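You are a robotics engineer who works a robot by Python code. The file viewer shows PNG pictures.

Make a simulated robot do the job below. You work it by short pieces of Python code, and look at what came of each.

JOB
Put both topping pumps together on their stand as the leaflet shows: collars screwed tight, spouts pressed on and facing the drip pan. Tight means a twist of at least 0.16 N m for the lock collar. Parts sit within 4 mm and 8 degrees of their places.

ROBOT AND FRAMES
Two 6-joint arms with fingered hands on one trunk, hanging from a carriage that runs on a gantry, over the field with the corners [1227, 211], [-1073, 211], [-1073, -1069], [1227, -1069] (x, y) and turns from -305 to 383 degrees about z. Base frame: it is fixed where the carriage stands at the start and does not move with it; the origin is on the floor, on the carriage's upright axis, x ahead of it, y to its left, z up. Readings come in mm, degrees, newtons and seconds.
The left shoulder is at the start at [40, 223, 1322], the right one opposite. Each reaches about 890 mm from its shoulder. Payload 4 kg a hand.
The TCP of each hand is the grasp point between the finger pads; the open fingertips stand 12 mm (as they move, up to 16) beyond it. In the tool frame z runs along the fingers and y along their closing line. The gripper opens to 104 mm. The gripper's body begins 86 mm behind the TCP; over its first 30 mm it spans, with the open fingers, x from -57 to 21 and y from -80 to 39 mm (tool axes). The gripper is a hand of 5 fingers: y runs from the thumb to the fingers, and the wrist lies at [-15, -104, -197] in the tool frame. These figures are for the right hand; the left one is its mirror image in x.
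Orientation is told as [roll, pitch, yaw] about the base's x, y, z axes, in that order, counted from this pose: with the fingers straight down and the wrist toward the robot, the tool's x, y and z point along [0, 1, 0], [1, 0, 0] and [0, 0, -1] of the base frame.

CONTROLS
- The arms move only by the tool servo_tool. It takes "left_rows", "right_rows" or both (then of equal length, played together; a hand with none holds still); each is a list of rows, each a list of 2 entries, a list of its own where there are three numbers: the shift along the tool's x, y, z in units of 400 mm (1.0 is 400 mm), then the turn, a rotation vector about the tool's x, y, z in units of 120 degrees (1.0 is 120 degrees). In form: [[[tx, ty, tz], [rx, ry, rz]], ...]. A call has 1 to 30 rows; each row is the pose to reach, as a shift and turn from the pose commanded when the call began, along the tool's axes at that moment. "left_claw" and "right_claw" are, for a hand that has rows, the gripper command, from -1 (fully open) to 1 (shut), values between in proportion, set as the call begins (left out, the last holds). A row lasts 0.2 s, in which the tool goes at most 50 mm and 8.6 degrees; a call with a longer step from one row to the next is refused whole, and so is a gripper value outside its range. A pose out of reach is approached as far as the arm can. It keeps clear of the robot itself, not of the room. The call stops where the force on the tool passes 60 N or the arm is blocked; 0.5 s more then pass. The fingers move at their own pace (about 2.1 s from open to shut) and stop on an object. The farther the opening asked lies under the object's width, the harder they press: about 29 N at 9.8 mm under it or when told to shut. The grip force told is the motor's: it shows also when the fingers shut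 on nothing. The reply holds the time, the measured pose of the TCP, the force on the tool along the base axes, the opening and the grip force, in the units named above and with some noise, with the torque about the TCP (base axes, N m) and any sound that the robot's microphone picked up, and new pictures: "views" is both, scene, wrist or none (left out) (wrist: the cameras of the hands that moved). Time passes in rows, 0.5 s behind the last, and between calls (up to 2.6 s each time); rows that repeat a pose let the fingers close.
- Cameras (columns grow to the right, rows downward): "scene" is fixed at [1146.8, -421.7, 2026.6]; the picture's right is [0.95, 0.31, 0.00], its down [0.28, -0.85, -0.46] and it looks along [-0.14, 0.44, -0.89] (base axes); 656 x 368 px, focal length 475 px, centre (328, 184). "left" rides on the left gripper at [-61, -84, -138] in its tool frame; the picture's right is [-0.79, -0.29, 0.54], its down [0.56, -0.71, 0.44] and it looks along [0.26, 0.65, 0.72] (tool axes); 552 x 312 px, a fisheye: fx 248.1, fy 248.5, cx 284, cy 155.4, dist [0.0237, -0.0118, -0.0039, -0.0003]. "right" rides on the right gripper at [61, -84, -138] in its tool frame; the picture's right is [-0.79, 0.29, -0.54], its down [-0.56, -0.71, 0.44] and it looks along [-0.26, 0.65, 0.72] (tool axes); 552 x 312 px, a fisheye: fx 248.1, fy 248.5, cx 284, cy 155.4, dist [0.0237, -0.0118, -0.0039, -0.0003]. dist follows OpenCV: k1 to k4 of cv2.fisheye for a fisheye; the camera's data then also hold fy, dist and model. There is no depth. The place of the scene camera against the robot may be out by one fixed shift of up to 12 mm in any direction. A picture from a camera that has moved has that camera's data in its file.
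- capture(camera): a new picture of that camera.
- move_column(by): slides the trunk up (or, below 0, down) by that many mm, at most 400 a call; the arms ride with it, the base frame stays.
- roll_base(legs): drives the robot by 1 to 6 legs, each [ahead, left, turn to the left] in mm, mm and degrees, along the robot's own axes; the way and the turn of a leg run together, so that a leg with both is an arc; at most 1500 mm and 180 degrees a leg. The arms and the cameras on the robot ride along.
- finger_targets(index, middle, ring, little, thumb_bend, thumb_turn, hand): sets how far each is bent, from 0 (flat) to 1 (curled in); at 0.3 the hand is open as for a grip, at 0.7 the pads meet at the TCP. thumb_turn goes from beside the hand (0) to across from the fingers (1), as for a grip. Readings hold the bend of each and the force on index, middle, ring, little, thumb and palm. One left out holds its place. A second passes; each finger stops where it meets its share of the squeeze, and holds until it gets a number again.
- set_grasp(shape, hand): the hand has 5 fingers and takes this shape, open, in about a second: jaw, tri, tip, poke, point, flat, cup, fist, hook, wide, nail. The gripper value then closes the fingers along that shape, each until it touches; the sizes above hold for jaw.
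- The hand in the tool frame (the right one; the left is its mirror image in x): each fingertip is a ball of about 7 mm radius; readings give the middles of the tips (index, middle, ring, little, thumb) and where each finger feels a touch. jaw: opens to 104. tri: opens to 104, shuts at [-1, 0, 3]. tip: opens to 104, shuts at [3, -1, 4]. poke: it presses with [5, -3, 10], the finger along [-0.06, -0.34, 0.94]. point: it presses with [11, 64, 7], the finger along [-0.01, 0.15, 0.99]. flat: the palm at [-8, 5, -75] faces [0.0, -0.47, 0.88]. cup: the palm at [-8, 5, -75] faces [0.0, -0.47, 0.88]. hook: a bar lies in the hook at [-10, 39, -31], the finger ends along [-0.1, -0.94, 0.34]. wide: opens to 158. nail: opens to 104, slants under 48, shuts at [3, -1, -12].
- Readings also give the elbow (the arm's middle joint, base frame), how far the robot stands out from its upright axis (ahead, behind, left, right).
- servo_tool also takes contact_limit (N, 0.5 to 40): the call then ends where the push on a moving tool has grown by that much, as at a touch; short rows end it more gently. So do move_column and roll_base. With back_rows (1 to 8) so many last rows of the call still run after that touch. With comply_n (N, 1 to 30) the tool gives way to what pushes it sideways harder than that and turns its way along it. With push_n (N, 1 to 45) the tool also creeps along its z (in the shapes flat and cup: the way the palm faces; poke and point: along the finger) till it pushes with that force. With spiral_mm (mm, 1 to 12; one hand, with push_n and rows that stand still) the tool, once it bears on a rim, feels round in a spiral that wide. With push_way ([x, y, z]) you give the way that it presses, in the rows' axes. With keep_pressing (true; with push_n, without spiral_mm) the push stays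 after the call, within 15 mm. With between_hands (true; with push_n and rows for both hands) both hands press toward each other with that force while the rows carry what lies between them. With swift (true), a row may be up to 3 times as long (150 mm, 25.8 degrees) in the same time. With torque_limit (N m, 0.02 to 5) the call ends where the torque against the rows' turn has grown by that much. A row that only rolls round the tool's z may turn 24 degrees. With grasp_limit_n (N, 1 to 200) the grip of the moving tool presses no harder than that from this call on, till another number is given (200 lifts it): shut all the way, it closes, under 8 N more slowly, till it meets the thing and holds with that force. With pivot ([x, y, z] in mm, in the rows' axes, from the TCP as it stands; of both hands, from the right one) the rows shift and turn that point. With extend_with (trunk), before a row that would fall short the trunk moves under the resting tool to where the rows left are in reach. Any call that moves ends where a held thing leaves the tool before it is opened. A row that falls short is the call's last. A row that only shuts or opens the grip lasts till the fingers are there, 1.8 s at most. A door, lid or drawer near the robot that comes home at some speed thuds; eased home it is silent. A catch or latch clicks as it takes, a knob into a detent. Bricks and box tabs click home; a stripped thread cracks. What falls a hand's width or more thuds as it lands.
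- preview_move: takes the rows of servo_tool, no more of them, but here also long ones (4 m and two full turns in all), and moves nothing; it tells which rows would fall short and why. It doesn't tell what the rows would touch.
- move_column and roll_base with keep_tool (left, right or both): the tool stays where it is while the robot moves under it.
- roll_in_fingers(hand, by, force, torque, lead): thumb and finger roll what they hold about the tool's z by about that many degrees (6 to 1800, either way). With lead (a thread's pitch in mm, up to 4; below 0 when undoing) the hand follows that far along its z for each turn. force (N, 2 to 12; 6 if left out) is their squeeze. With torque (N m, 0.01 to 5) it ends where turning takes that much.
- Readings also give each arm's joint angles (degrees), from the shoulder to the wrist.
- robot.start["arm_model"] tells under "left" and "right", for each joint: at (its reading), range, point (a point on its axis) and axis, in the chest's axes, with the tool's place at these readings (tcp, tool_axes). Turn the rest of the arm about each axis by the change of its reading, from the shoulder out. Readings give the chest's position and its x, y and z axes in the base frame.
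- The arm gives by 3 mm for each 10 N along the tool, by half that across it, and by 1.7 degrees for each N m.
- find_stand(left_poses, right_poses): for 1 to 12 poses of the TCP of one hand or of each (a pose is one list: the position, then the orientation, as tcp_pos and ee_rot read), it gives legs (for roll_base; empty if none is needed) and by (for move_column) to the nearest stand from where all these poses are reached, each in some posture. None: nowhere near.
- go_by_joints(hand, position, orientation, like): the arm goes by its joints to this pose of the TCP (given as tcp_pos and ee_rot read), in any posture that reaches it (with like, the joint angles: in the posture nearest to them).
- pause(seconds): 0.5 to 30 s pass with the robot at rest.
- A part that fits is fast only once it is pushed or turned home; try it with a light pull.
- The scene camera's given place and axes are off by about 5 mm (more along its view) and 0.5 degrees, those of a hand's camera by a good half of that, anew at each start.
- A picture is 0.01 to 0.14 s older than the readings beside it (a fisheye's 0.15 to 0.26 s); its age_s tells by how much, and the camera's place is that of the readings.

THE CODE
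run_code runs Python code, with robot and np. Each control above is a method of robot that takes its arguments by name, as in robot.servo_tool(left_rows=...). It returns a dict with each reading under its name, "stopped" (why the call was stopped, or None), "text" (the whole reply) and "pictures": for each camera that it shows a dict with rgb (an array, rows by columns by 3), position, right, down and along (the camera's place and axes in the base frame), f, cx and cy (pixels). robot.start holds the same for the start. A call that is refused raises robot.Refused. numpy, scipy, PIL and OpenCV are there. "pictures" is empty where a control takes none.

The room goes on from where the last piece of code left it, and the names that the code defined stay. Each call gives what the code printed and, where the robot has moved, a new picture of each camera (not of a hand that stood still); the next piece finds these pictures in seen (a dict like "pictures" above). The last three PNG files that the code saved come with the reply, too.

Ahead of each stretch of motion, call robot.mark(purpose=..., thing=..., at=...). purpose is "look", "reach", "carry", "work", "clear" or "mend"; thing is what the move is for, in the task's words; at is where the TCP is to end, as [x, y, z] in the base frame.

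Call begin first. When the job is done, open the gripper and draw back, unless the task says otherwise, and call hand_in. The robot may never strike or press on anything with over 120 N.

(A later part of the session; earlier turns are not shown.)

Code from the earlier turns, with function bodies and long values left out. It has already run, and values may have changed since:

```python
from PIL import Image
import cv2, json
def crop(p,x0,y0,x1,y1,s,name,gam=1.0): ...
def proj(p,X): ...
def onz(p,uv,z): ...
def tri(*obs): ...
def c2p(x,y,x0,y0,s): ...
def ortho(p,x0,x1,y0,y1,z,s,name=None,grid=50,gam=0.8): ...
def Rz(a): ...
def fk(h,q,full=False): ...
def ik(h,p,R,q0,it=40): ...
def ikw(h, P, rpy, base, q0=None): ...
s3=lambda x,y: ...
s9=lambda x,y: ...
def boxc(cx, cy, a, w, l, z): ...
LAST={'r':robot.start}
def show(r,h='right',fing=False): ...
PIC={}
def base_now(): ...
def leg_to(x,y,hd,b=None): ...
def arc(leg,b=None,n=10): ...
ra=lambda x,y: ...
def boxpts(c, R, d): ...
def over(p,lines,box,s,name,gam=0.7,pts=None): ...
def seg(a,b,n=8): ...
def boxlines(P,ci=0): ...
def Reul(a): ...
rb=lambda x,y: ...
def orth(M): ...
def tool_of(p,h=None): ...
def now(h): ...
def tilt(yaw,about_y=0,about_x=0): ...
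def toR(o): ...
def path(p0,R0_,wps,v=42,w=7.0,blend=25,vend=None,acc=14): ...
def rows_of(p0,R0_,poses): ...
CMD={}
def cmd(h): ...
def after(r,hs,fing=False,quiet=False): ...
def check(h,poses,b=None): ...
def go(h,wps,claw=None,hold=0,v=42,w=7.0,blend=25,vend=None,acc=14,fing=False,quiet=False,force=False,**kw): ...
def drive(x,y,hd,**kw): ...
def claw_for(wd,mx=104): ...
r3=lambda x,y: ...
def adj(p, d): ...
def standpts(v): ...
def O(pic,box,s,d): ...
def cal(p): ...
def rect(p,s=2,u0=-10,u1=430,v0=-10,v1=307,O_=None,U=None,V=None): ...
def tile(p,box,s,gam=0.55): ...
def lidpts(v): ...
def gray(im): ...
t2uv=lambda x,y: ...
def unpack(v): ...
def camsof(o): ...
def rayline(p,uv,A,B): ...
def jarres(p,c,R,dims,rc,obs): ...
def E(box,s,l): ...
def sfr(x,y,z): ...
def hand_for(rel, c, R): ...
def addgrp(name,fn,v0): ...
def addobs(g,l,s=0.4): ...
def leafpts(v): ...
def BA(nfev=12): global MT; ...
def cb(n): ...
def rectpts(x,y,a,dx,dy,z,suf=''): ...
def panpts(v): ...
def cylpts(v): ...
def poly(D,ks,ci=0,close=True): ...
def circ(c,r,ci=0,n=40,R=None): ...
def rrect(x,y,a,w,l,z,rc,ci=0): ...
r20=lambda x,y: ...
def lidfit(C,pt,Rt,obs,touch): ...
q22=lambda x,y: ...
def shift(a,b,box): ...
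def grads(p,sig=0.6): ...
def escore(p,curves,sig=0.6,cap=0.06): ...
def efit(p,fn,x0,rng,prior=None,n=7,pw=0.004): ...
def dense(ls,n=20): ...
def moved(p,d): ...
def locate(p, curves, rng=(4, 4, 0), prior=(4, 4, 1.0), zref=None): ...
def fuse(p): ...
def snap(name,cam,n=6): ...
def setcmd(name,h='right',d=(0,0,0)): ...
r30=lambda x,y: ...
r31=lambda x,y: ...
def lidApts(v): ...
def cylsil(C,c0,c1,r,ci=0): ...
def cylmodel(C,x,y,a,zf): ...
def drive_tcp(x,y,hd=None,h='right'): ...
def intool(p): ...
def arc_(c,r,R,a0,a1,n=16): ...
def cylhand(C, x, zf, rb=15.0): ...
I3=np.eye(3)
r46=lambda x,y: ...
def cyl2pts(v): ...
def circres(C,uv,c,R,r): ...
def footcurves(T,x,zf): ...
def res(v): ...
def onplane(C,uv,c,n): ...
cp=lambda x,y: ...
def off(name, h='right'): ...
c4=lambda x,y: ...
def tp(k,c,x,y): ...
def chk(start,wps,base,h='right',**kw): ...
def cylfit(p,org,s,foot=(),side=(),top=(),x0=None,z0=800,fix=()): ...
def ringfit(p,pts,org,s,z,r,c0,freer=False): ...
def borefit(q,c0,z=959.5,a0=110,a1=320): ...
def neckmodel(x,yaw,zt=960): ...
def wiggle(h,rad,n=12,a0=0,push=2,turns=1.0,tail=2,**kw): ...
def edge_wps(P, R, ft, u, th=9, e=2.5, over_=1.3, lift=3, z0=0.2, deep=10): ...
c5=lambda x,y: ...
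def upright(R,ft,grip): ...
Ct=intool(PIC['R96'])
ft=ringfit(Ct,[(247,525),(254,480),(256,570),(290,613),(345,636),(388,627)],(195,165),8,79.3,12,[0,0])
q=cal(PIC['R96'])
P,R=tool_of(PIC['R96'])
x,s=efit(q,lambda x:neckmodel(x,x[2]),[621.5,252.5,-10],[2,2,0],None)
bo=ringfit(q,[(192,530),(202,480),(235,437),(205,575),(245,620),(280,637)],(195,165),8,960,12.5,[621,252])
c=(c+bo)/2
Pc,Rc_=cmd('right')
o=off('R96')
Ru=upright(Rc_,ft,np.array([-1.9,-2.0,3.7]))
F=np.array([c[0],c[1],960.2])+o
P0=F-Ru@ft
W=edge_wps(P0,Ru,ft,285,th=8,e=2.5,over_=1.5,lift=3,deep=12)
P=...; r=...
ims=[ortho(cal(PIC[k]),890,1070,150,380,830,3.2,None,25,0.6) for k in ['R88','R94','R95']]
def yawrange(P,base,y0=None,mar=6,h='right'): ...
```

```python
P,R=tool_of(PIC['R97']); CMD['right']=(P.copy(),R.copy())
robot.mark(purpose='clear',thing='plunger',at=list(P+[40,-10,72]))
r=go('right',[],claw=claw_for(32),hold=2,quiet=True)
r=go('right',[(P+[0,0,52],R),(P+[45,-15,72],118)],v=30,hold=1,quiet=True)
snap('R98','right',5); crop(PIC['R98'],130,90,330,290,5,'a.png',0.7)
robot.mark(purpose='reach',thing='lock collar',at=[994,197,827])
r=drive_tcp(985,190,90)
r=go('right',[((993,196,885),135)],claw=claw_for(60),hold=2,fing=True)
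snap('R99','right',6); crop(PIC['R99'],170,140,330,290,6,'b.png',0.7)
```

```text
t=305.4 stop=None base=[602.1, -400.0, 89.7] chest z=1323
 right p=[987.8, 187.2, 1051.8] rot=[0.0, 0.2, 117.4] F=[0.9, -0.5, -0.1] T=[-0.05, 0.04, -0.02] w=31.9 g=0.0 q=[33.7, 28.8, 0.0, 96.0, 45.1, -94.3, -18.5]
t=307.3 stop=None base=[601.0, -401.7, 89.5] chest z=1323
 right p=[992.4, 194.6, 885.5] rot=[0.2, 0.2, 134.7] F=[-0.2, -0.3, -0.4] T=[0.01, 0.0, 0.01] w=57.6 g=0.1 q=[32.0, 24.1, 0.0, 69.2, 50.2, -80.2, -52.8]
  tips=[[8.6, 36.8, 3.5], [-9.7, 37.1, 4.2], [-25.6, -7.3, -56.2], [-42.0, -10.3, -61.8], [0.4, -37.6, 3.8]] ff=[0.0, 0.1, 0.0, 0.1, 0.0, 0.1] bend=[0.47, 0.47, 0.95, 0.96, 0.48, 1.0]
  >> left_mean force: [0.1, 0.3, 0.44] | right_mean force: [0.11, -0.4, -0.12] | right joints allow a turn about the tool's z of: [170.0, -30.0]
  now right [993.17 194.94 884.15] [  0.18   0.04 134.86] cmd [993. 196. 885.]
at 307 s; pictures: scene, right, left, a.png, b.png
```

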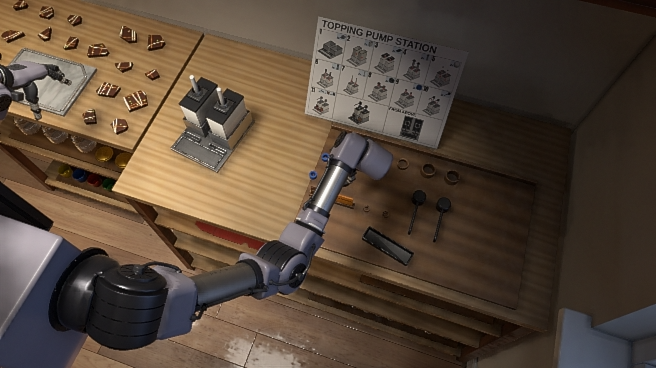

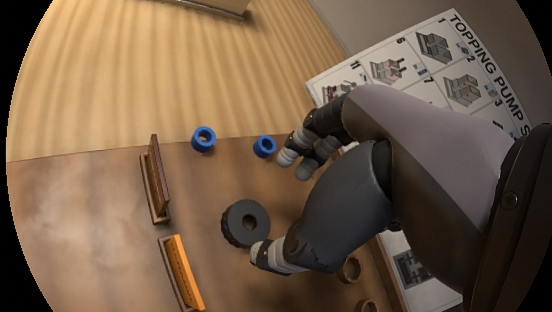

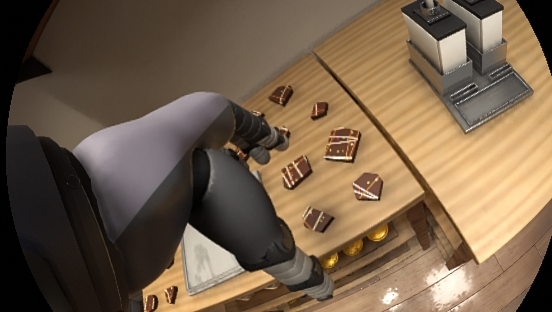

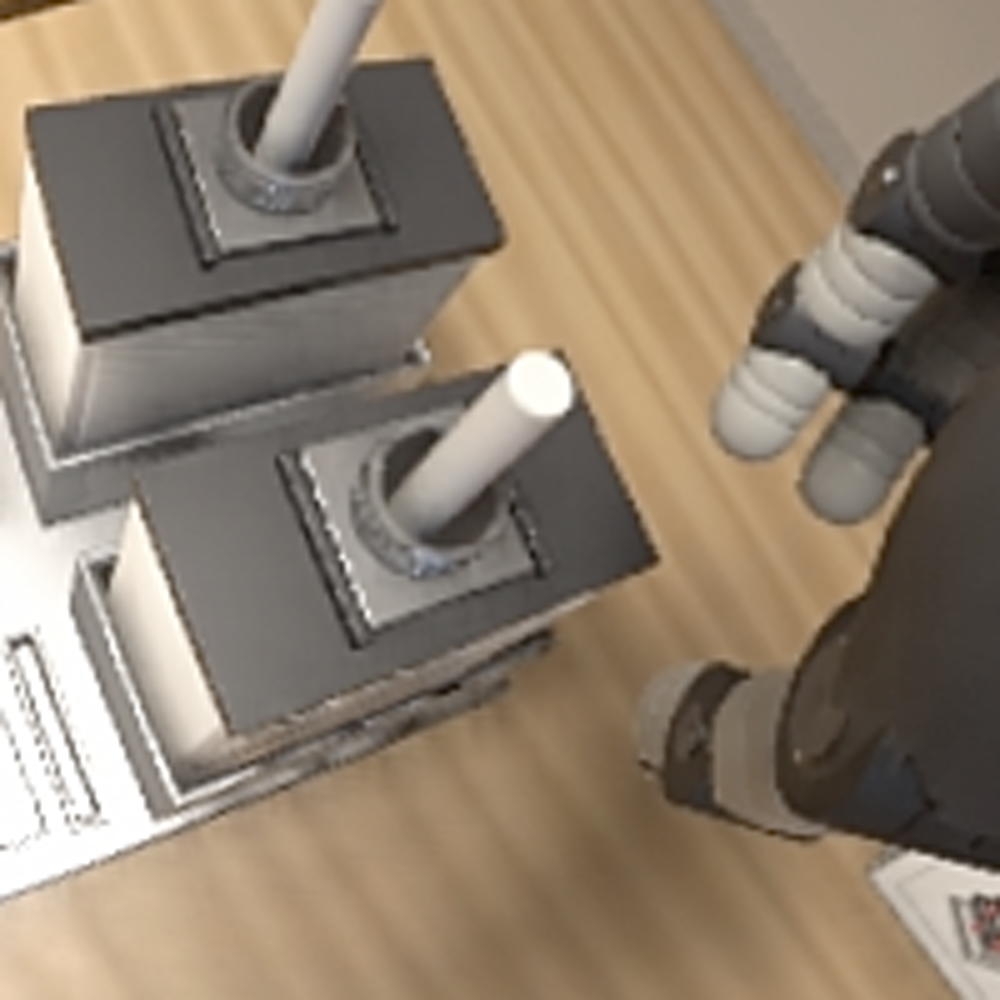

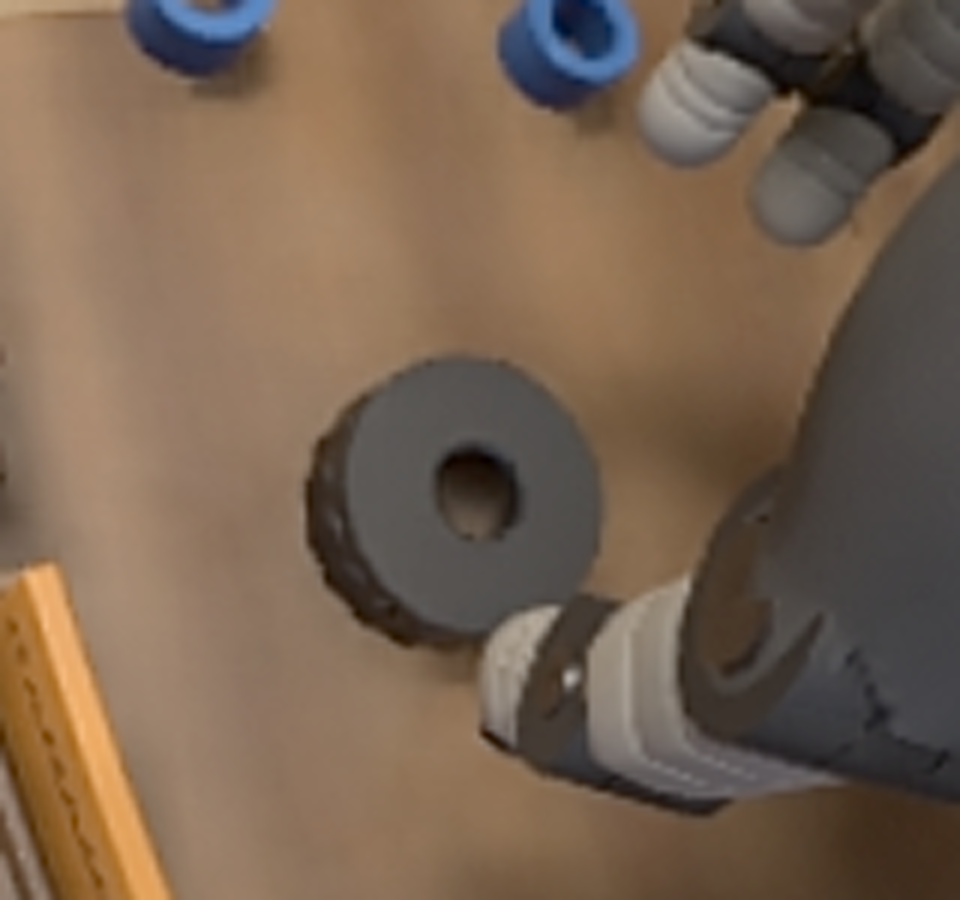

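```python
def colfit(q,c0,z,ro=21,ri=7.3,a0=0,a1=360):
    x,s=efit(q,lambda x:[arc_(np.array([x[0],x[1],z]),ro,I3,a0,a1,40),circ([x[0],x[1],z],ri,n=20)[0][0]],c0[:2],[2,2],None); return np.array([x[0],x[1],z]),s
obs=[]
for k in ['R88','R94','R95','R89','R99']:
    q=cal(PIC[k]); c,s=colfit(q,[994.3,197],829); print(k,c,s); obs.append((q,proj(q,c[None])[0]))
X,e=tri(*obs); print(X,np.round(e,1))
xs=cylfit(q,(170,140),6,[(305,505),(320,575),(400,645),(312,460)],[],[(460,355),(540,385),(600,480),(592,560),(345,490),(375,585),(370,400)],[994,197,21,17],z0=812)
c,s=colfit(q,[994.3,197],X[2]); print(c)
R=tilt(135); o=off('R99'); Pg=np.array([c[0],c[1],822.3])+o-R@np.array([-0.8,0.3,3.7]); print(Pg)
robot.mark(purpose='reach',thing='lock collar',at=list(Pg))
r=go('right',[(Pg+[0,0,28],R),(Pg,R)],v=25,vend=5,quiet=True)
r=go('right',[],claw=1,hold=4,grasp_limit_n=10,fing=True)
snap('R100','right',4); crop(PIC['R100'],220,140,340,260,8,'a.png',0.6)
```

```text
R88 [993.16 197.28 829.  ] 0.595608924985217
R94 [994.2  197.17 829.  ] 0.5150553109271386
R95 [993.78 197.22 829.  ] 0.5551901010476094
R89 [992.4  196.97 829.  ] 0.5981615574086309
R99 [994.26 197.07 829.  ] 0.4477597892079679
[993.94 197.09 830.33] [0.4 0.5 0.2 0.8 0.8]
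fit [994.25 197.08  21.06  16.35] res [-0.2  0.1  0.1 -0.   0.3  0.2  0.1 -0.5 -0.5  0.6 -0.2]
[994.3  196.46 830.33]
[994.16 196.91 826.17]
t=310.8 stop=None base=[601.0, -401.7, 89.5] chest z=1323
 right p=[995.9, 196.3, 826.6] rot=[0.2, 0.2, 134.7] F=[0.2, -0.5, -0.4] T=[-0.01, -0.04, 0.02] w=37.5 g=7.2 q=[33.8, 22.0, 0.0, 56.5, 50.0, -72.8, -61.2]
  tips=[[9.0, 24.9, 3.2], [-10.6, 24.0, 4.3], [-25.9, -7.4, -63.0], [-42.4, -8.9, -68.0], [-0.8, -26.8, 3.0]] ff=[2.4, 4.0, 0.1, 0.0, 6.2, 0.0] bend=[0.57, 0.57, 1.0, 1.0, 0.55, 1.0]
  >> left_mean force: [0.02, -0.14, -0.03] | right_mean force: [-0.16, -0.04, -0.01] | right_touch: [[5.6, 19.5, 3.0], [-9.3, 19.1, 4.8], -, -, [-1.0, -22.4, 3.1]] | right joints allow a turn about the tool's z of: [150.0, -20.0]
  now right [997.97 194.54 826.08] [  0.13   0.05 134.7 ] cmd [994.16 196.91 826.17]
at 311 s; pictures: scene, right, a.png
```

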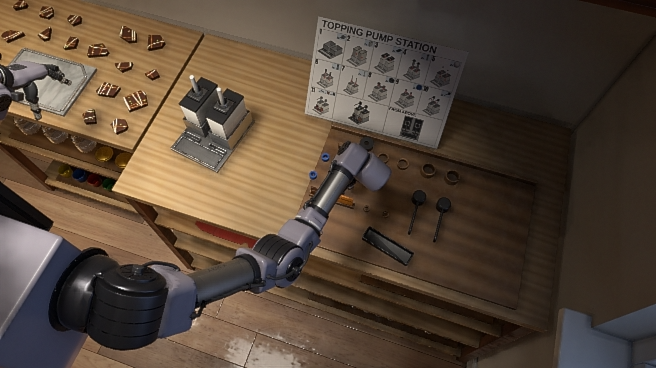

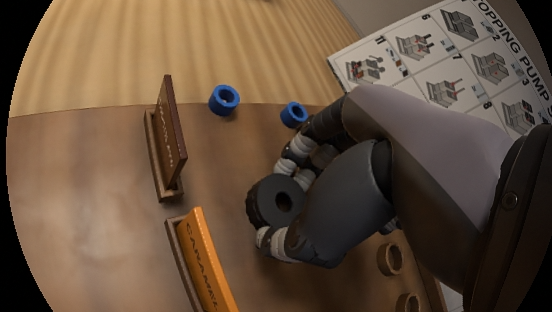

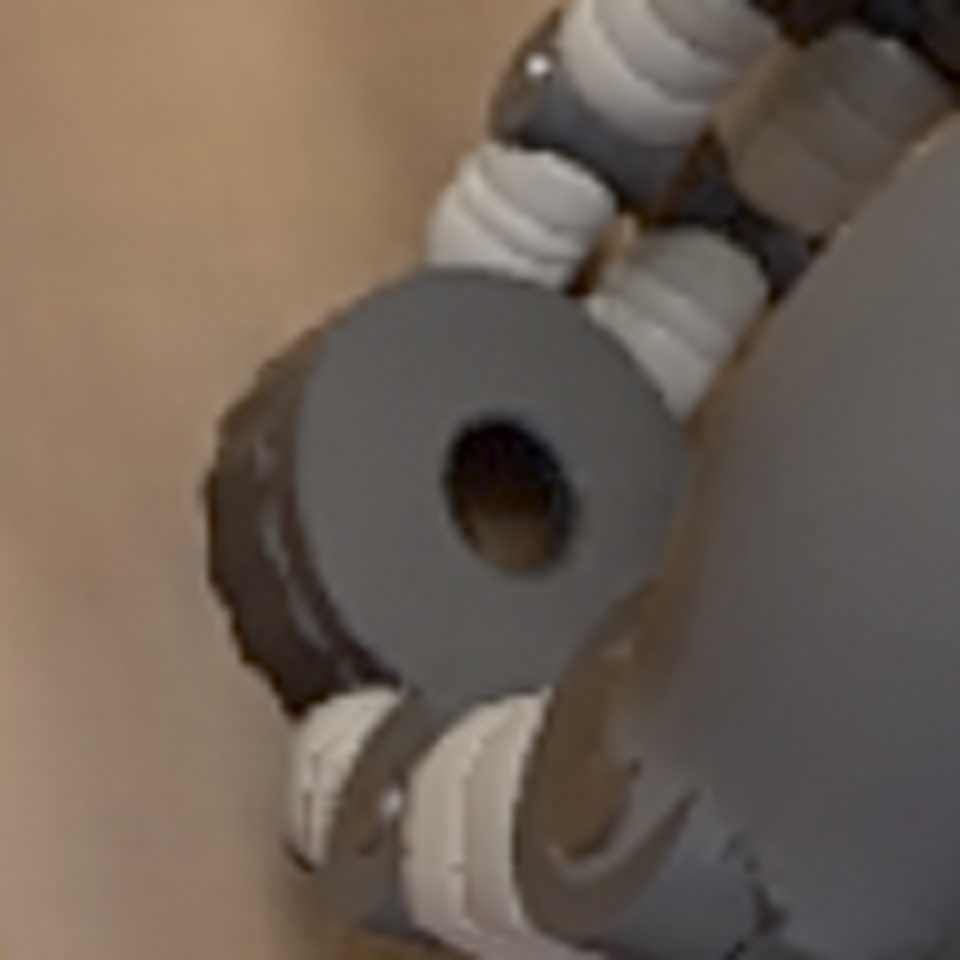

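```python
P=cmd('right')[0]
robot.mark(purpose='carry',thing='lock collar',at=[533,266,972])
r=go('right',[(P+[0,0,50],None),(P+[-10,-8,230],158)],acc=10,fing=True)
r=drive_tcp(580,262,90)
r=go('right',[((560,272,1048),160)],hold=2,fing=True,vend=5)
snap('R101','right',6); crop(PIC['R101'],190,120,340,270,6,'a.png',0.7)
```

```text
t=313.2 stop=None base=[601.0, -401.7, 89.5] chest z=1323
 right p=[985.5, 188.9, 1055.7] rot=[-0.1, 0.1, 157.7] F=[0.0, -0.6, -0.1] T=[-0.01, 0.01, -0.01] w=36.1 g=10.5 q=[46.7, 28.0, 0.0, 76.0, 60.8, -108.9, -58.4]
  tips=[[8.7, 23.7, 3.6], [-10.6, 24.0, 4.3], [-27.1, -4.4, -65.9], [-42.5, -7.2, -69.9], [-0.8, -26.8, 3.0]] ff=[3.9, 5.4, 0.0, 0.0, 9.0, 0.1] bend=[0.57, 0.57, 1.0, 1.0, 0.56, 1.0]
  >> right_touch: [[5.5, 19.9, 4.7], [-8.9, 19.4, 3.2], -, -, [-1.7, -21.7, 3.1]] | right joints allow a turn about the tool's z of: [160.0, -10.0]
  now right [ 984.94  188.98 1055.54] [ -0.06   0.01 157.73] cmd [ 984.16  188.91 1056.17]
t=316.0 stop=None base=[195.1, -327.6, 90.3] chest z=1322
 right p=[573.1, 261.5, 1055.6] rot=[-0.2, 0.0, 158.3] F=[0.3, -0.2, -0.7] T=[-0.01, 0.01, 0.02] w=36.1 g=9.7 q=[46.7, 27.9, 0.0, 76.0, 60.8, -108.8, -58.3]
  >> right_touch: [[6.7, 19.7, 4.0], [-9.2, 19.0, 3.9], -, -, [-1.8, -21.8, 3.3]]
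t=317.7 stop=None base=[194.6, -327.6, 90.3] chest z=1322
 right p=[559.1, 271.7, 1049.3] rot=[-0.2, -0.1, 159.9] F=[-0.3, -0.9, 0.4] T=[-0.03, 0.0, 0.0] w=36.2 g=10.2 q=[48.3, 25.2, 0.0, 72.8, 58.0, -108.9, -61.0]
  tips=[[8.7, 23.7, 3.6], [-10.6, 24.0, 4.3], [-27.1, -4.4, -65.9], [-42.5, -7.2, -69.9], [-0.8, -26.8, 3.0]] ff=[3.5, 5.9, 0.0, 0.0, 9.2, 0.1] bend=[0.57, 0.57, 1.0, 1.0, 0.56, 1.0]
  >> left_mean force: [0.23, 0.02, -0.06] | right_mean force: [-0.06, -0.11, -0.18] | right_touch: [[6.1, 20.4, 2.7], [-9.2, 18.8, 4.6], -, -, [-0.3, -21.7, 2.7]] | right joints allow a turn about the tool's z of: [170.0, -10.0]
  now right [ 558.53  271.96 1048.32] [ -0.05   0.1  160.02] cmd [ 560.  272. 1048.]
at 318 s; pictures: scene, right, left, a.png
```

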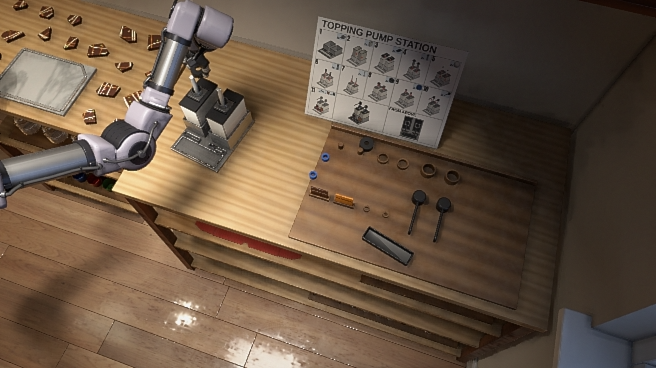

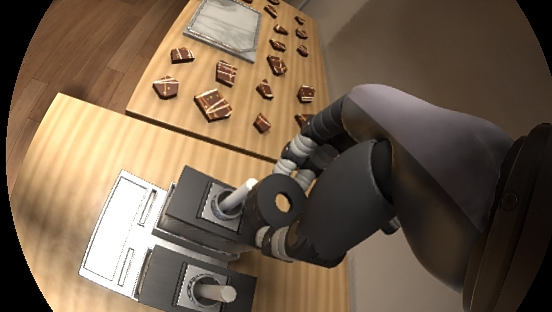

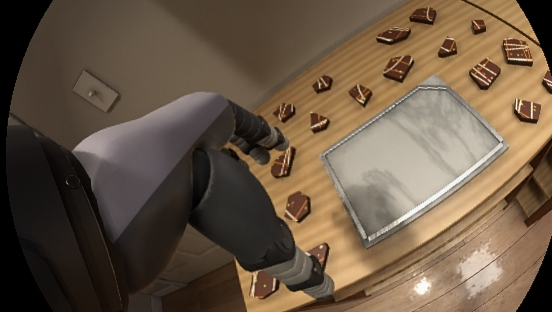

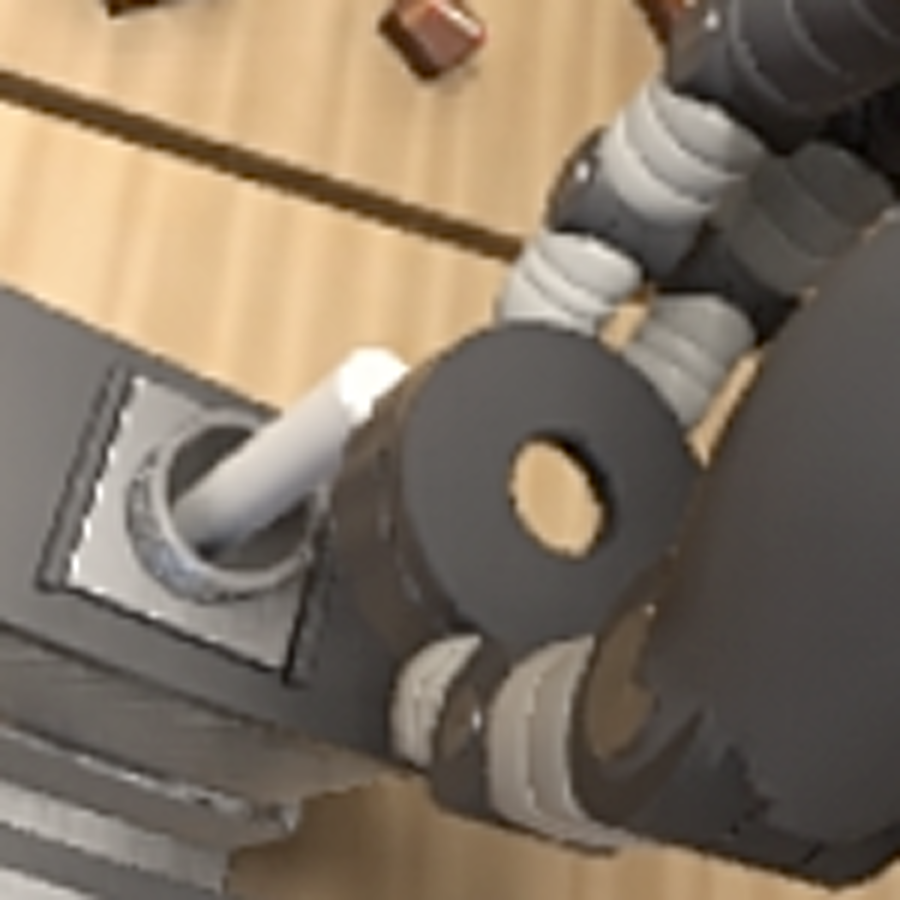

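```python
def blob(p,uv,rad=9,thr=0.75):
    x,y=int(round(uv[0])),int(round(uv[1])); g=p['rgb'][y-rad:y+rad+1,x-rad:x+rad+1].astype(float).min(2); return g
def topfit(q,c0,z,r=6.0,a0=0,a1=360):
    x,s=efit(q,lambda x:[arc_(np.array([x[0],x[1],z]),r,I3,a0,a1,24)],c0[:2],[1.5,1.5],None); return np.array([x[0],x[1],z]),s
obs=[]
for k,uv in [('R93',c2p(460,358,160,140,6)),('R96',(196,130.5)),('R97',(230,76)),('R101',c2p(375,386,190,120,6))]:
    q=cal(PIC[k]); c0=onz(q,uv,1015); c,s=topfit(q,c0,1015) if k!='R101' else topfit(q,c0,1015,6,130,330); print(k,c0,c,s); obs.append((q,proj(q,c[None])[0]))
X,e=tri(*obs); print(X,np.round(e,1))
Ct=intool(PIC['R101']); hc,s=colfit(Ct,[-1,0],-3,a0=-60,a1=150); print('hole',hc,s)
q=cal(PIC['R101']); P,R=tool_of(PIC['R101']); x,s=efit(q,lambda x:[circ([x[0],x[1],960],12.6)[0][0][20:],arc_(np.array([x[0],x[1],946]),15.3,I3,230,360,20)],[533,266],[2,2],None); print('neck',x,s)
over(q,circ(c,6)+circ(P+R@hc,7.3,1)+circ(P+R@hc,21,1)+circ([x[0],x[1],960],12.6,2),(205,165,315,235),9,'a.png',0.8)
```

```text
R93 [ 536.74  265.98 1015.  ] [ 536.64  266.1  1015.  ] 0.7099206134093353
R96 [ 534.36  264.91 1015.  ] [ 534.31  265.59 1015.  ] 0.6840206919164652
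R97 [ 535.91  263.7  1015.  ] [ 534.74  264.97 1015.  ] 0.6714108332342305
R101 [ 533.6   264.96 1015.  ] [ 533.84  265.31 1015.  ] 0.5743381225276017
[ 535.49  264.06 1017.24] [1.1 0.5 1.1 0.5]
hole [-0.59  0.09 -3.  ] 0.5416744684032506
neck [533.33 265.78] 0.6499425475449497
at 318 s; pictures: a.png
```

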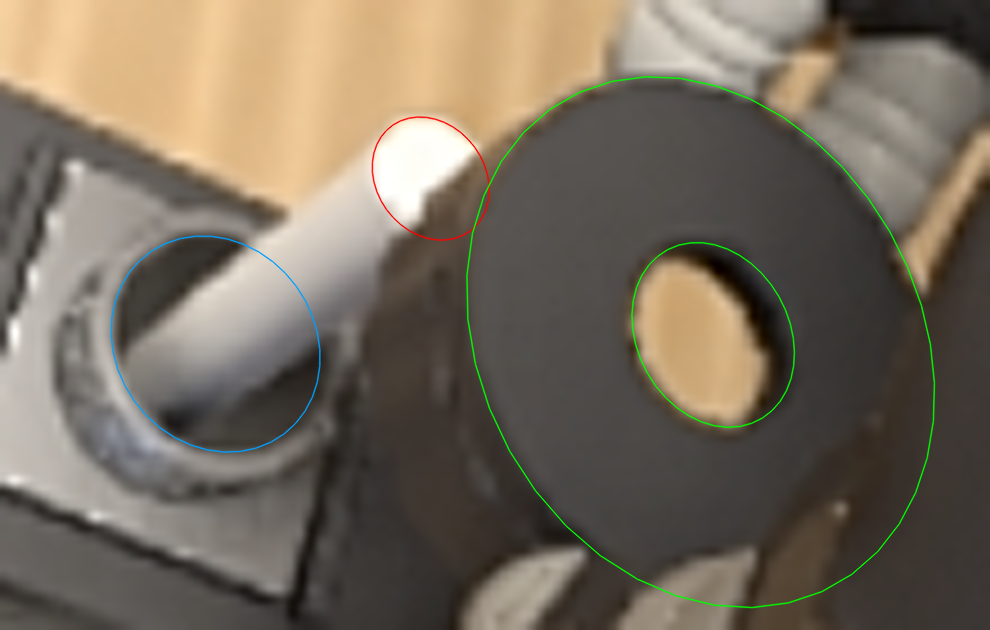

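```python
hc=np.array([-0.8,-0.1,-3.]); R=tilt(160); o=off('R101'); T=np.array([534.5,264.7,0])+o-R@np.array([hc[0],hc[1],0]); N=np.array([533.3,265.8,0])+o-R@np.array([hc[0],hc[1],0])
robot.mark(purpose='carry',thing='lock collar',at=list(N+[0,0,972]))
r=go('right',[(T+[0,0,1042],R),(T+[0,0,1026],R)],v=14,acc=8,vend=5,blend=4,quiet=True)
r=go('right',[(T+[0,0,1004],R)],v=3.5,acc=3.5,vend=3.5,contact_limit=1.5,fing=True)
snap('R102','right',4); crop(PIC['R102'],220,140,340,260,8,'a.png',0.7)
```

```text
t=320.9 stop=None base=[194.6, -327.6, 90.3] chest z=1322
 right p=[533.8, 264.0, 1004.4] rot=[-0.2, -0.1, 159.9] F=[-0.3, 0.6, -0.2] T=[0.03, 0.02, 0.03] w=36.2 g=10.3 q=[42.3, 22.8, 0.0, 76.3, 56.3, -105.2, -61.1]
  tips=[[8.7, 23.7, 3.6], [-10.6, 24.0, 4.3], [-27.1, -4.4, -65.9], [-42.5, -7.2, -69.9], [-0.8, -26.8, 3.0]] ff=[3.5, 5.9, 0.0, 0.0, 9.2, 0.0] bend=[0.57, 0.57, 1.0, 1.0, 0.56, 1.0]
  >> right_touch: [[6.5, 20.5, 4.4], [-9.1, 19.2, 4.0], -, -, [0.1, -22.5, 2.6]] | right joints allow a turn about the tool's z of: [180.0, -20.0]
  now right [ 534.98  264.2  1004.9 ] [ -0.06  -0.03 160.  ] cmd [ 535.32  264.15 1003.19]
at 321 s; pictures: scene, right, a.png
```

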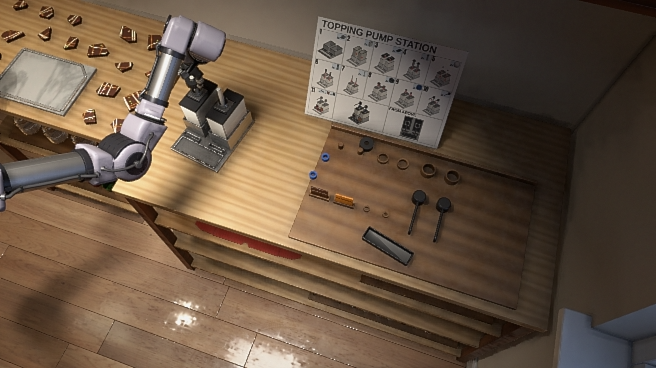

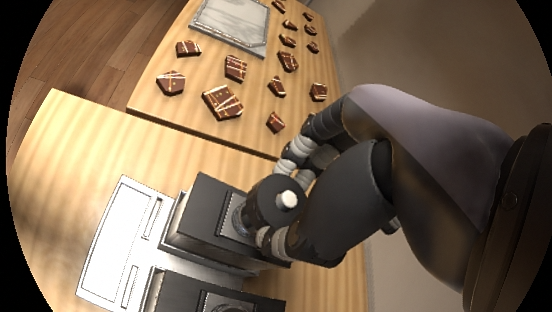

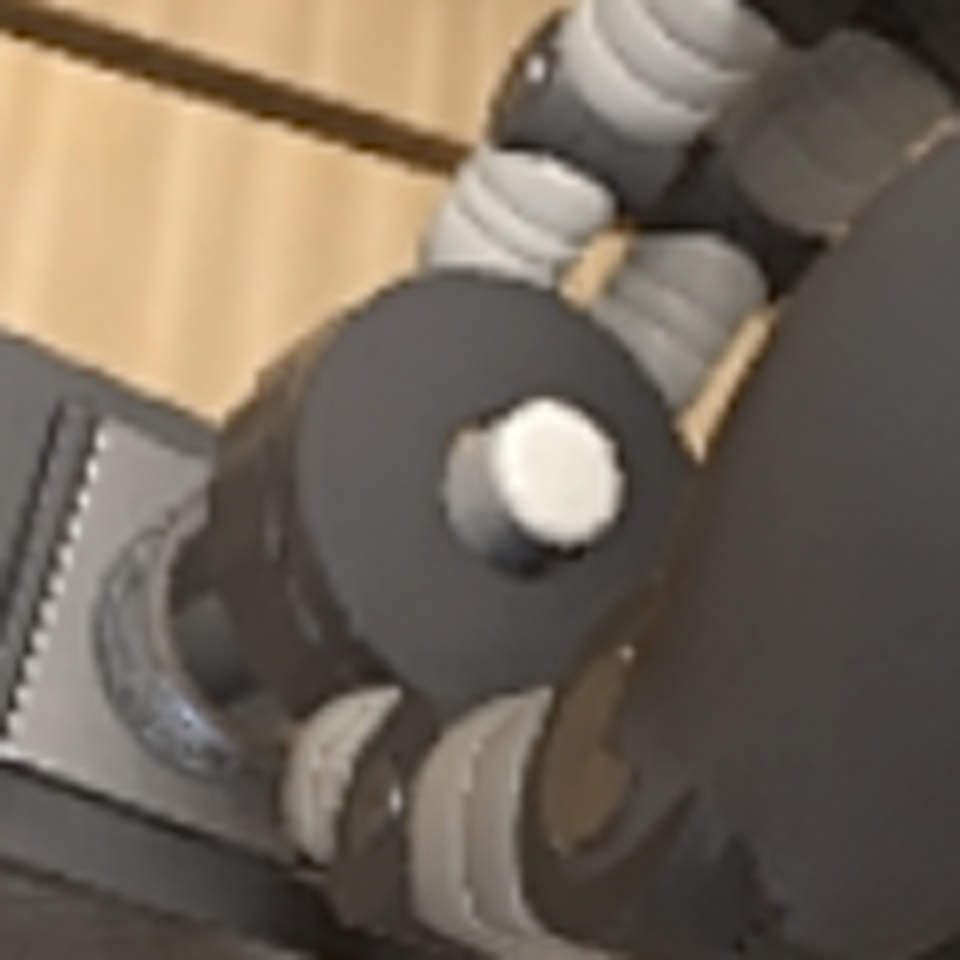

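```python
q=cal(PIC['R102']); P,R_=tool_of(PIC['R102'])
def nm2(x,yaw=-10.4):
    c=np.array([x[0],x[1],960]); k=lambda u,v:c+Rz(yaw)@[u*20.3,v*20.3,-14]
    return [arc_(c-[0,0,14],15.3,I3,235,350,24),arc_(c,12.6,I3,230,310,14),seg(k(-1,-1),k(1,-1),14),seg(k(1,-1),k(1,0.2),10)]
x,s=efit(q,nm2,[533.3,265.8],[2,2],None); print(x,s,P+R_@hc)
d=x-(P+R_@hc)[:2]; Pc=cmd('right')[0]; N1=Pc[:2]+d; N2=(N[:2]+N1)/2; print(N[:2],N1)
r=go('right',[((N2[0],N2[1],988),R),((N2[0],N2[1],957),R)],v=4,acc=4,vend=3,contact_limit=3,fing=True)
snap('R103','right',4); crop(PIC['R103'],210,140,340,270,8,'a.png',0.7)
```

```text
[533.1  265.95] 0.5947612897136642 [ 534.76  264.81 1007.65]
[534.12 265.25] [533.65 265.29]
t=323.5 stop=stopped in row 11 (right hand): the force on the tool changed by as much as was asked; the commanded pose now lies on the row's line, as far along as the tool got base=[194.6, -327.6, 90.3] chest z=1322
 right p=[533.1, 266.3, 968.6] rot=[-0.2, -0.1, 160.0] F=[0.2, -0.2, 0.8] T=[-0.01, 0.02, 0.02] w=36.6 g=10.0 q=[40.9, 21.6, 0.0, 72.4, 54.4, -101.6, -65.0]
  tips=[[8.0, 24.4, 2.7], [-10.1, 22.8, 2.5], [-27.1, -4.4, -65.9], [-42.5, -7.2, -69.9], [-0.8, -26.8, 3.0]] ff=[3.7, 6.3, 0.0, 0.0, 9.6, 0.0] bend=[0.57, 0.58, 1.0, 1.0, 0.55, 1.0]
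  >> right_touch: [[6.1, 18.9, 2.7], [-8.9, 19.0, 2.4], -, -, [-0.9, -21.6, 3.3]] | right joints allow a turn about the tool's z of: [190.0, -40.0] | stopped in row 11 (right hand): the force on the tool changed by as much as was asked; the commanded pose now lies on the row's line, as far along as the tool got
  now right [533.98 265.99 969.99] [ -0.01   0.08 160.  ] cmd None
at 323 s; pictures: scene, right, a.png
```

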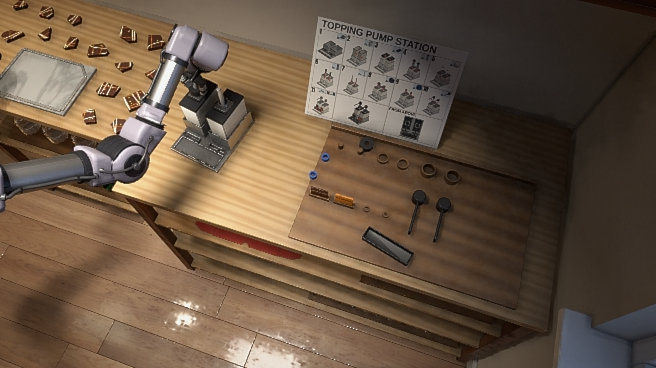

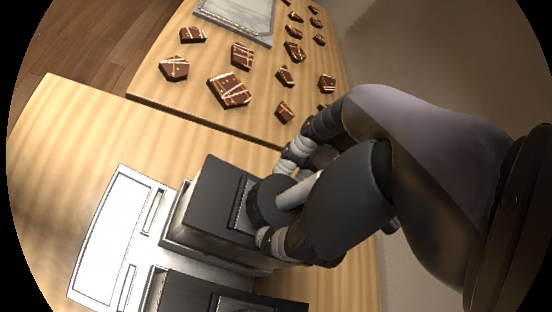

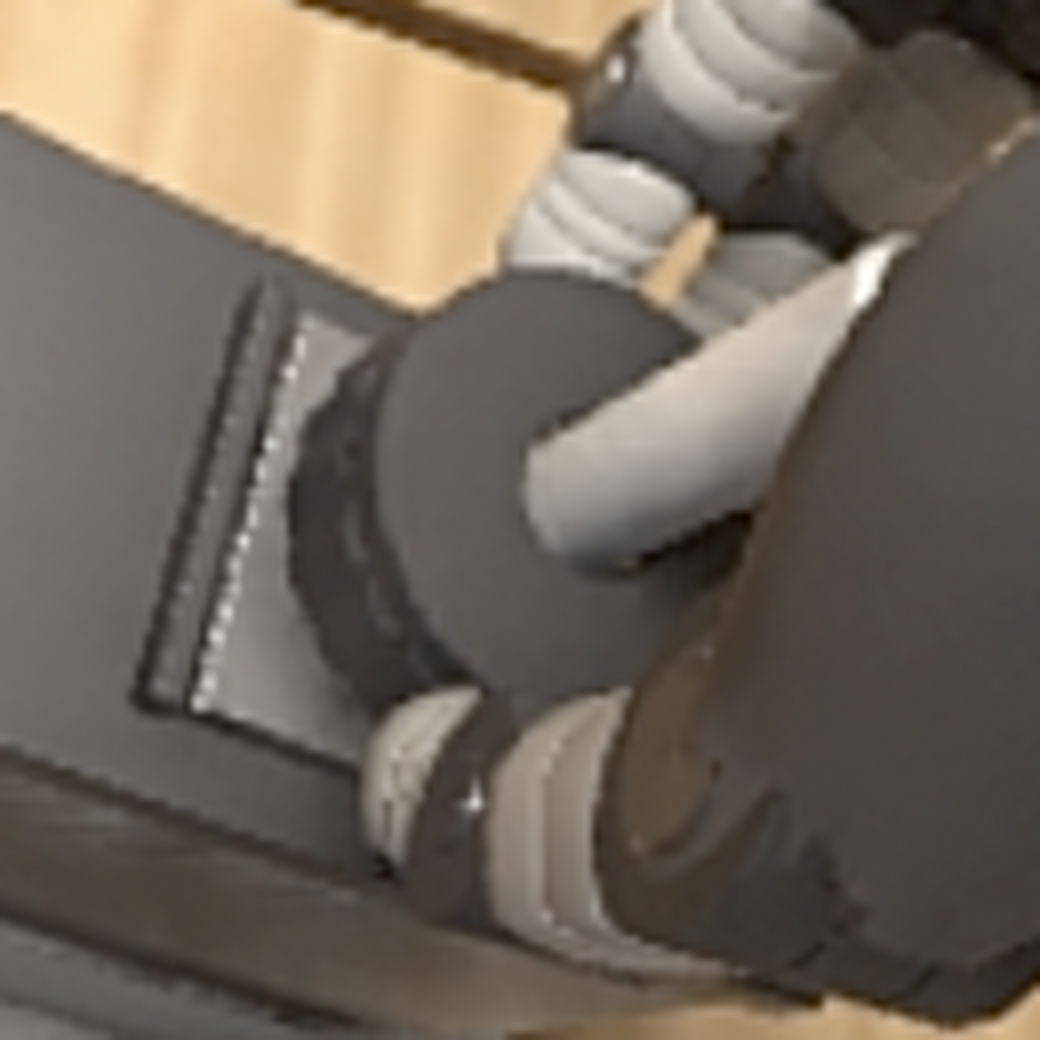

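```python
def rollrows(deg,step):
    n=int(np.ceil(abs(deg)/step))+1; w_=np.ones(n); w_[0]=0.5; w_[-1]=0.5; a_=np.cumsum(w_)/w_.sum()*deg
    return [[[0,0,0],[0,0,float(t/120)]] for t in a_]
def roll(deg,step=12,h='right',hold=0,**kw):
    rows=rollrows(deg,step); rows+=[rows[-1]]*hold
    r=robot.servo_tool(**{h+'_rows':rows},**kw); CMD.pop(h,None); LAST['r']=r
    P,R=now(h); P=(P+np.array(r[h+'_tcp_pos']))/2
    ex=[l for l in r['text'].split('\n') if 'heard' in l]
    print('t=%.1f'%r['time'],'stop',(r['stopped'] or '')[:90],'P',P,'rot',r[h+'_ee_rot'],'F',r[h+'_contact_force'],'T',r[h+'_wrist_torque'],'w',r[h+'_gripper_width'],'g',r[h+'_gripper_force'],ex)
    return r
robot.mark(purpose='work',thing='lock collar',at=[533,266,967])
r=roll(160,12,push_n=3,torque_limit=0.2)
print(r['text'][-900:])
snap('R104','right',4); crop(PIC['R104'],190,120,350,280,6,'a.png',0.7)
```

```text
t=326.9 stop  P [534.31 264.9  967.19] rot [0.4, -0.4, -0.1] F [1.1, -0.1, 3.1] T [-0.01, 0.01, 0.06] w 36.6 g 9.6 []
7.4]
right_ee_rot: [0.4, -0.4, -0.1]
right_contact_force: [1.1, -0.1, 3.1]
right_wrist_torque: [-0.01, 0.01, 0.06]
right_gripper_width: 36.6
right_gripper_force: 9.6
right_shape: tri
right_bend: [0.57, 0.58, 1.0, 1.0, 0.56, 1.0]
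right_finger forces: [4.1, 7.0, 0.0, 0.0, 9.1, 0.0]
right_fingertips: [[8.0, 24.4, 2.7], [-10.1, 22.8, 2.5], [-27.1, -4.4, -65.9], [-42.5, -7.2, -69.9], [-0.8, -26.8, 3.0]]
right_touch: [[5.5, 19.8, 2.8], [-8.3, 19.3, 3.2], -, -, [-0.7, -21.4, 3.1]]
right_joint angles: [39.3, -4.0, 0.0, 65.7, -41.7, -103.0, 82.7]
right_elbow: [392.8, -49.8, 1078.4]
right joints allow a turn about the tool's z of: [30.0, -200.0]
trunk travel left (down, up): [-575.0, 225.0]
robot x, y, heading: [194.6, -327.6, 90.3]
stands out: [672.0, 94.0, 488.0, 405.0]
chest position: [194.1, -329.5, 1322.2]
chest axes: [[-0.0062, 1.0, 0.0002], [-1.0, -0.0062, -0.0002], [-0.0002, -0.0002, 1.0]]
at 327 s; pictures: scene, right, a.png
```

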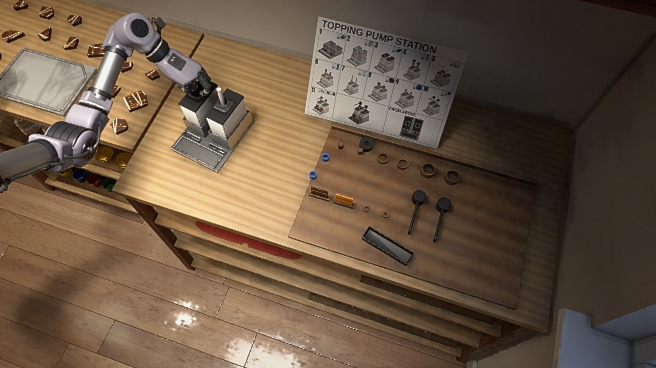

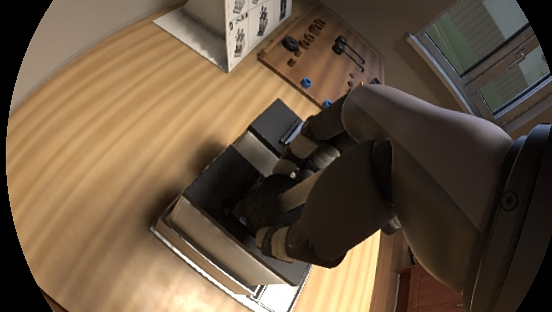

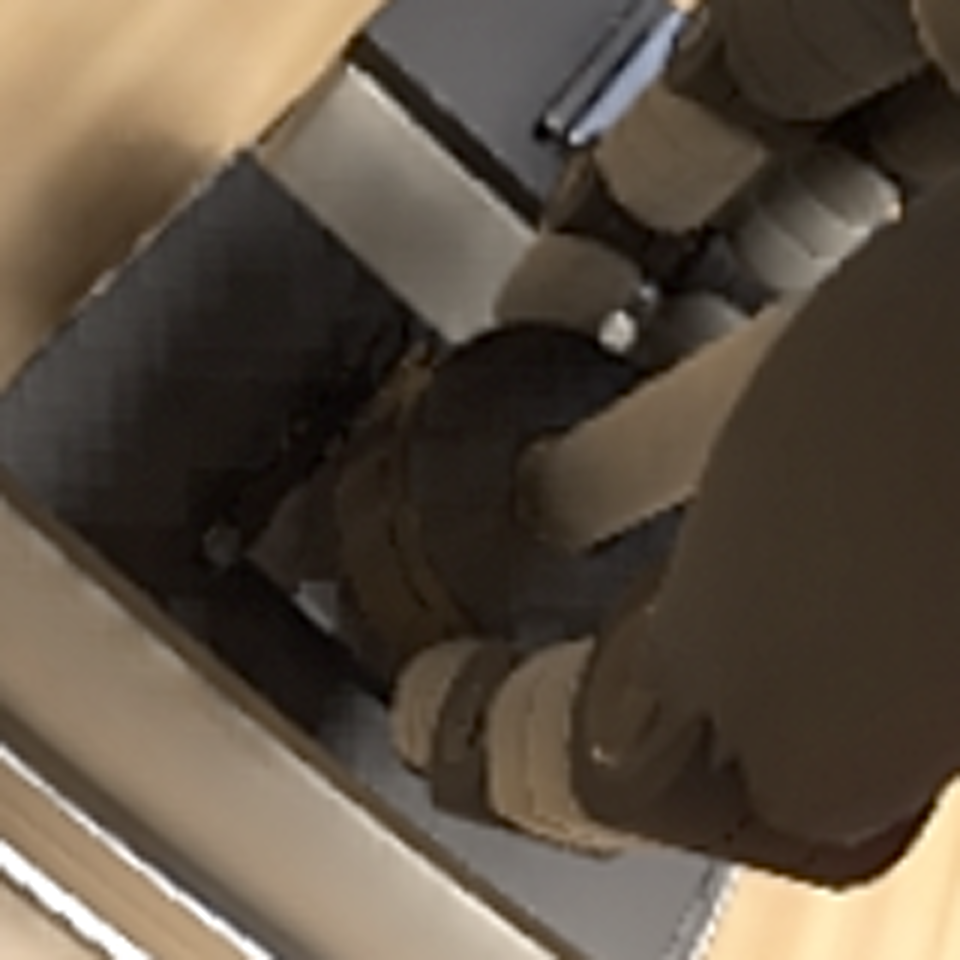

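```python
def back(deg,up=1.0,wd=54,step=20,h='right',dxy=(0,0)):
    sh=[dxy[0]/400,dxy[1]/400,-up/400]; rows=[[sh,[0,0,0]]]*2+[[sh,r_[1]] for r_ in rollrows(-deg,step)]
    r=robot.servo_tool(**{h+'_rows':rows,h+'_claw':float(claw_for(wd))}); CMD.pop(h,None); LAST['r']=r
    print('  back: stop',r['stopped'],'P',r[h+'_tcp_pos'],'rot',r[h+'_ee_rot'],'F',r[h+'_contact_force'],'w',r[h+'_gripper_width']); return r
def stroke(deg,step=12,grip=10,h='right',push=3,tl=0.2):
    r=robot.servo_tool(**{h+'_rows':[[[0,0,0],[0,0,0]]]*2,h+'_claw':1.0},grasp_limit_n=grip); LAST['r']=r
    print('  grip: w',r[h+'_gripper_width'],'g',r[h+'_gripper_force'],'F',r[h+'_contact_force'],'touch',[l for l in r['text'].split('\n') if l.startswith(h+'_touch')])
    return roll(deg,step,push_n=push,torque_limit=tl)
r=back(165); r=stroke(170)
if not r['stopped']:
    r=back(170); r=stroke(170)
snap('R105','right',4); crop(PIC['R105'],190,120,350,280,6,'a.png',0.55)
```

```text
back: stop None P [533.0, 265.2, 966.4] rot [0.1, 0.0, 165.0] F [0.4, 0.1, -1.3] w 54.2
  grip: w 35.8 g 9.7 F [1.7, -0.3, -0.6] touch ['right_touch: [[7.1, 20.8, 3.7], [-7.3, 18.8, 3.2], -, -, [-0.1, -21.4, 3.7]]']
t=335.0 stop  P [533.9  264.89 965.39] rot [0.2, -0.3, -5.1] F [0.0, -1.8, 2.5] T [0.02, -0.04, 0.06] w 35.1 g 10.2 []
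  back: stop None P [533.5, 266.3, 965.0] rot [-0.1, 0.1, 165.0] F [0.2, -0.2, 0.2] w 53.5
  grip: w 36.6 g 8.0 F [-0.8, 0.5, -0.2] touch ['right_touch: [[6.1, 19.6, 4.2], [-8.3, 20.1, 4.0], -, -, [-0.5, -20.8, 3.3]]']
t=343.5 stop  P [533.59 265.   962.99] rot [0.1, 0.0, -5.2] F [0.1, 1.6, 2.0] T [0.02, 0.01, 0.04] w 35.7 g 10.0 []
at 343 s; pictures: scene, right, a.png
```

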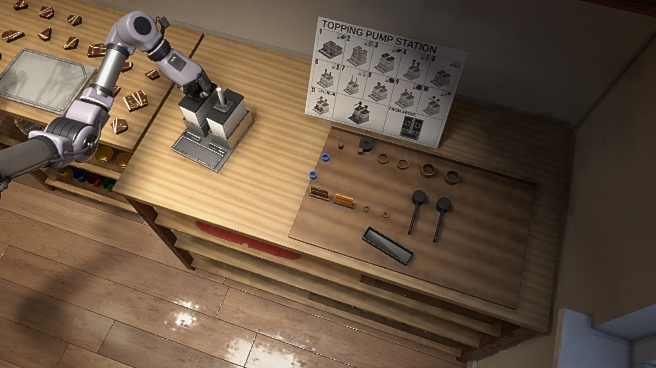

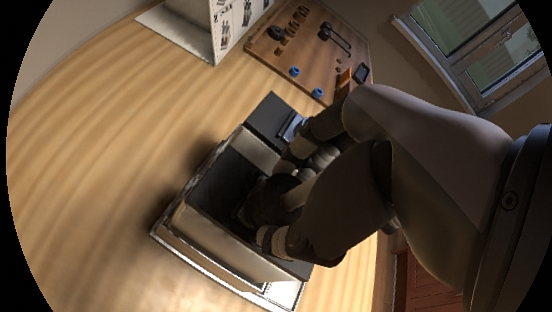

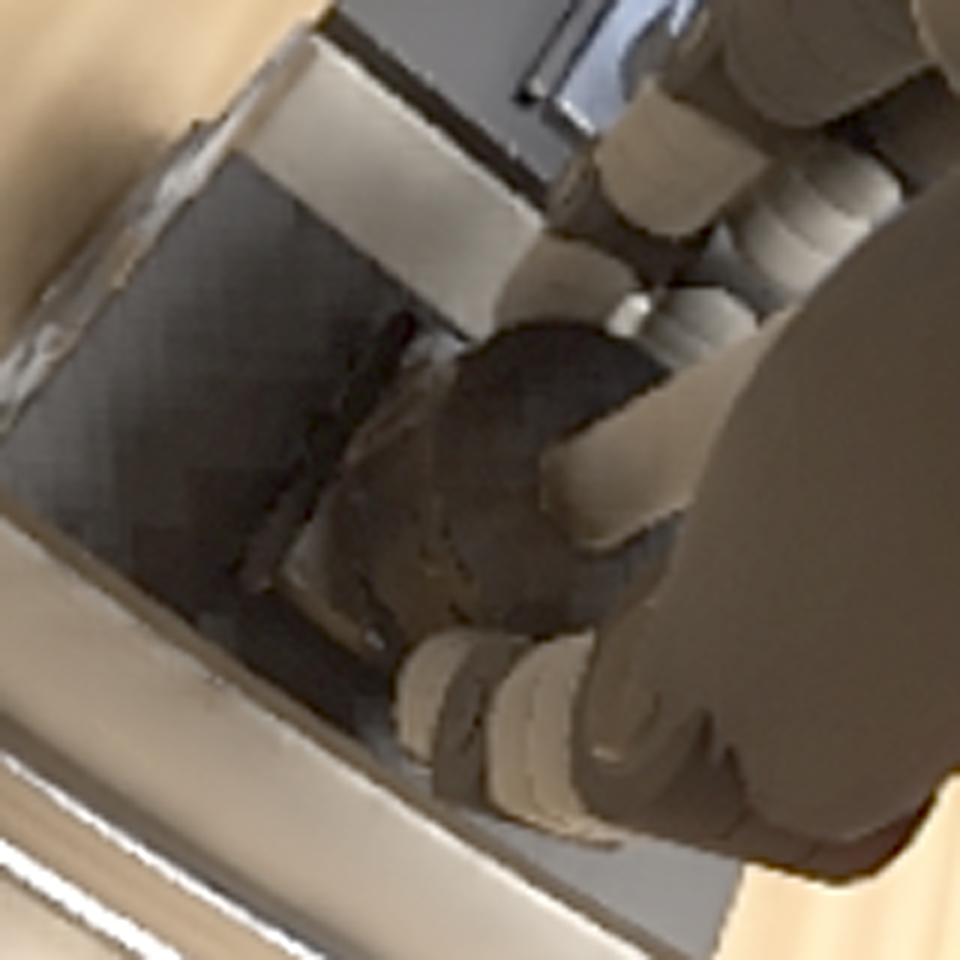

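```python
r=back(168,up=3.5)
r=robot.pause(seconds=0.5); LAST['r']=r
snap('R106','right',6); crop(PIC['R106'],210,140,340,270,8,'a.png',0.7)
def colz(k,z0):
    q=cal(PIC[k]); P,R=tool_of(PIC[k])
    def fl(x):
        c=np.array([x[0],x[1],946]); k_=lambda u,v:c+Rz(x[2])@[u*20.3,v*20.3,0]
        return [seg(k_(-1,-1),k_(1,-1),14),seg(k_(1,-1),k_(1,-0.3),8),seg(k_(-1,-1),k_(-1,-0.7),4)]
    x,s=efit(q,fl,[533.3,265.8,-10.4],[2,2,0],None)
    xx,s2=efit(q,lambda y:[arc_(np.array([x[0]+y[1],x[1]+y[2],y[0]]),21,I3,120,330,40)],[z0,0,0],[4,0,0],[10,0.5,0.5],n=9)
    print(k,'flange',x,'%.2f'%s,'top z',xx,'%.2f'%s2,'tcp',P); return q,x,xx
colz('R103',972); q,x,xx=colz('R106',971)
over(q,circ([x[0]+xx[1],x[1]+xx[2],xx[0]],21)+circ([x[0]+xx[1],x[1]+xx[2],xx[0]-17.3],21,1),(220,160,320,250),10,'b.png',0.6)
```

```text
back: stop None P [533.8, 266.1, 965.4] rot [0.0, -0.1, 163.3] F [0.1, -0.9, -0.2] w 53.3
R103 flange [534.09 266.08 -10.85] 0.66 top z [973.3    0.08   0.19] 0.50 tcp [533.54 266.15 969.3 ]
R106 flange [532.9  264.1  -11.05] 0.63 top z [968.67  -0.04   0.26] 0.47 tcp [533.46 266.05 965.44]
at 347 s; pictures: scene, right, a.png, b.png
```

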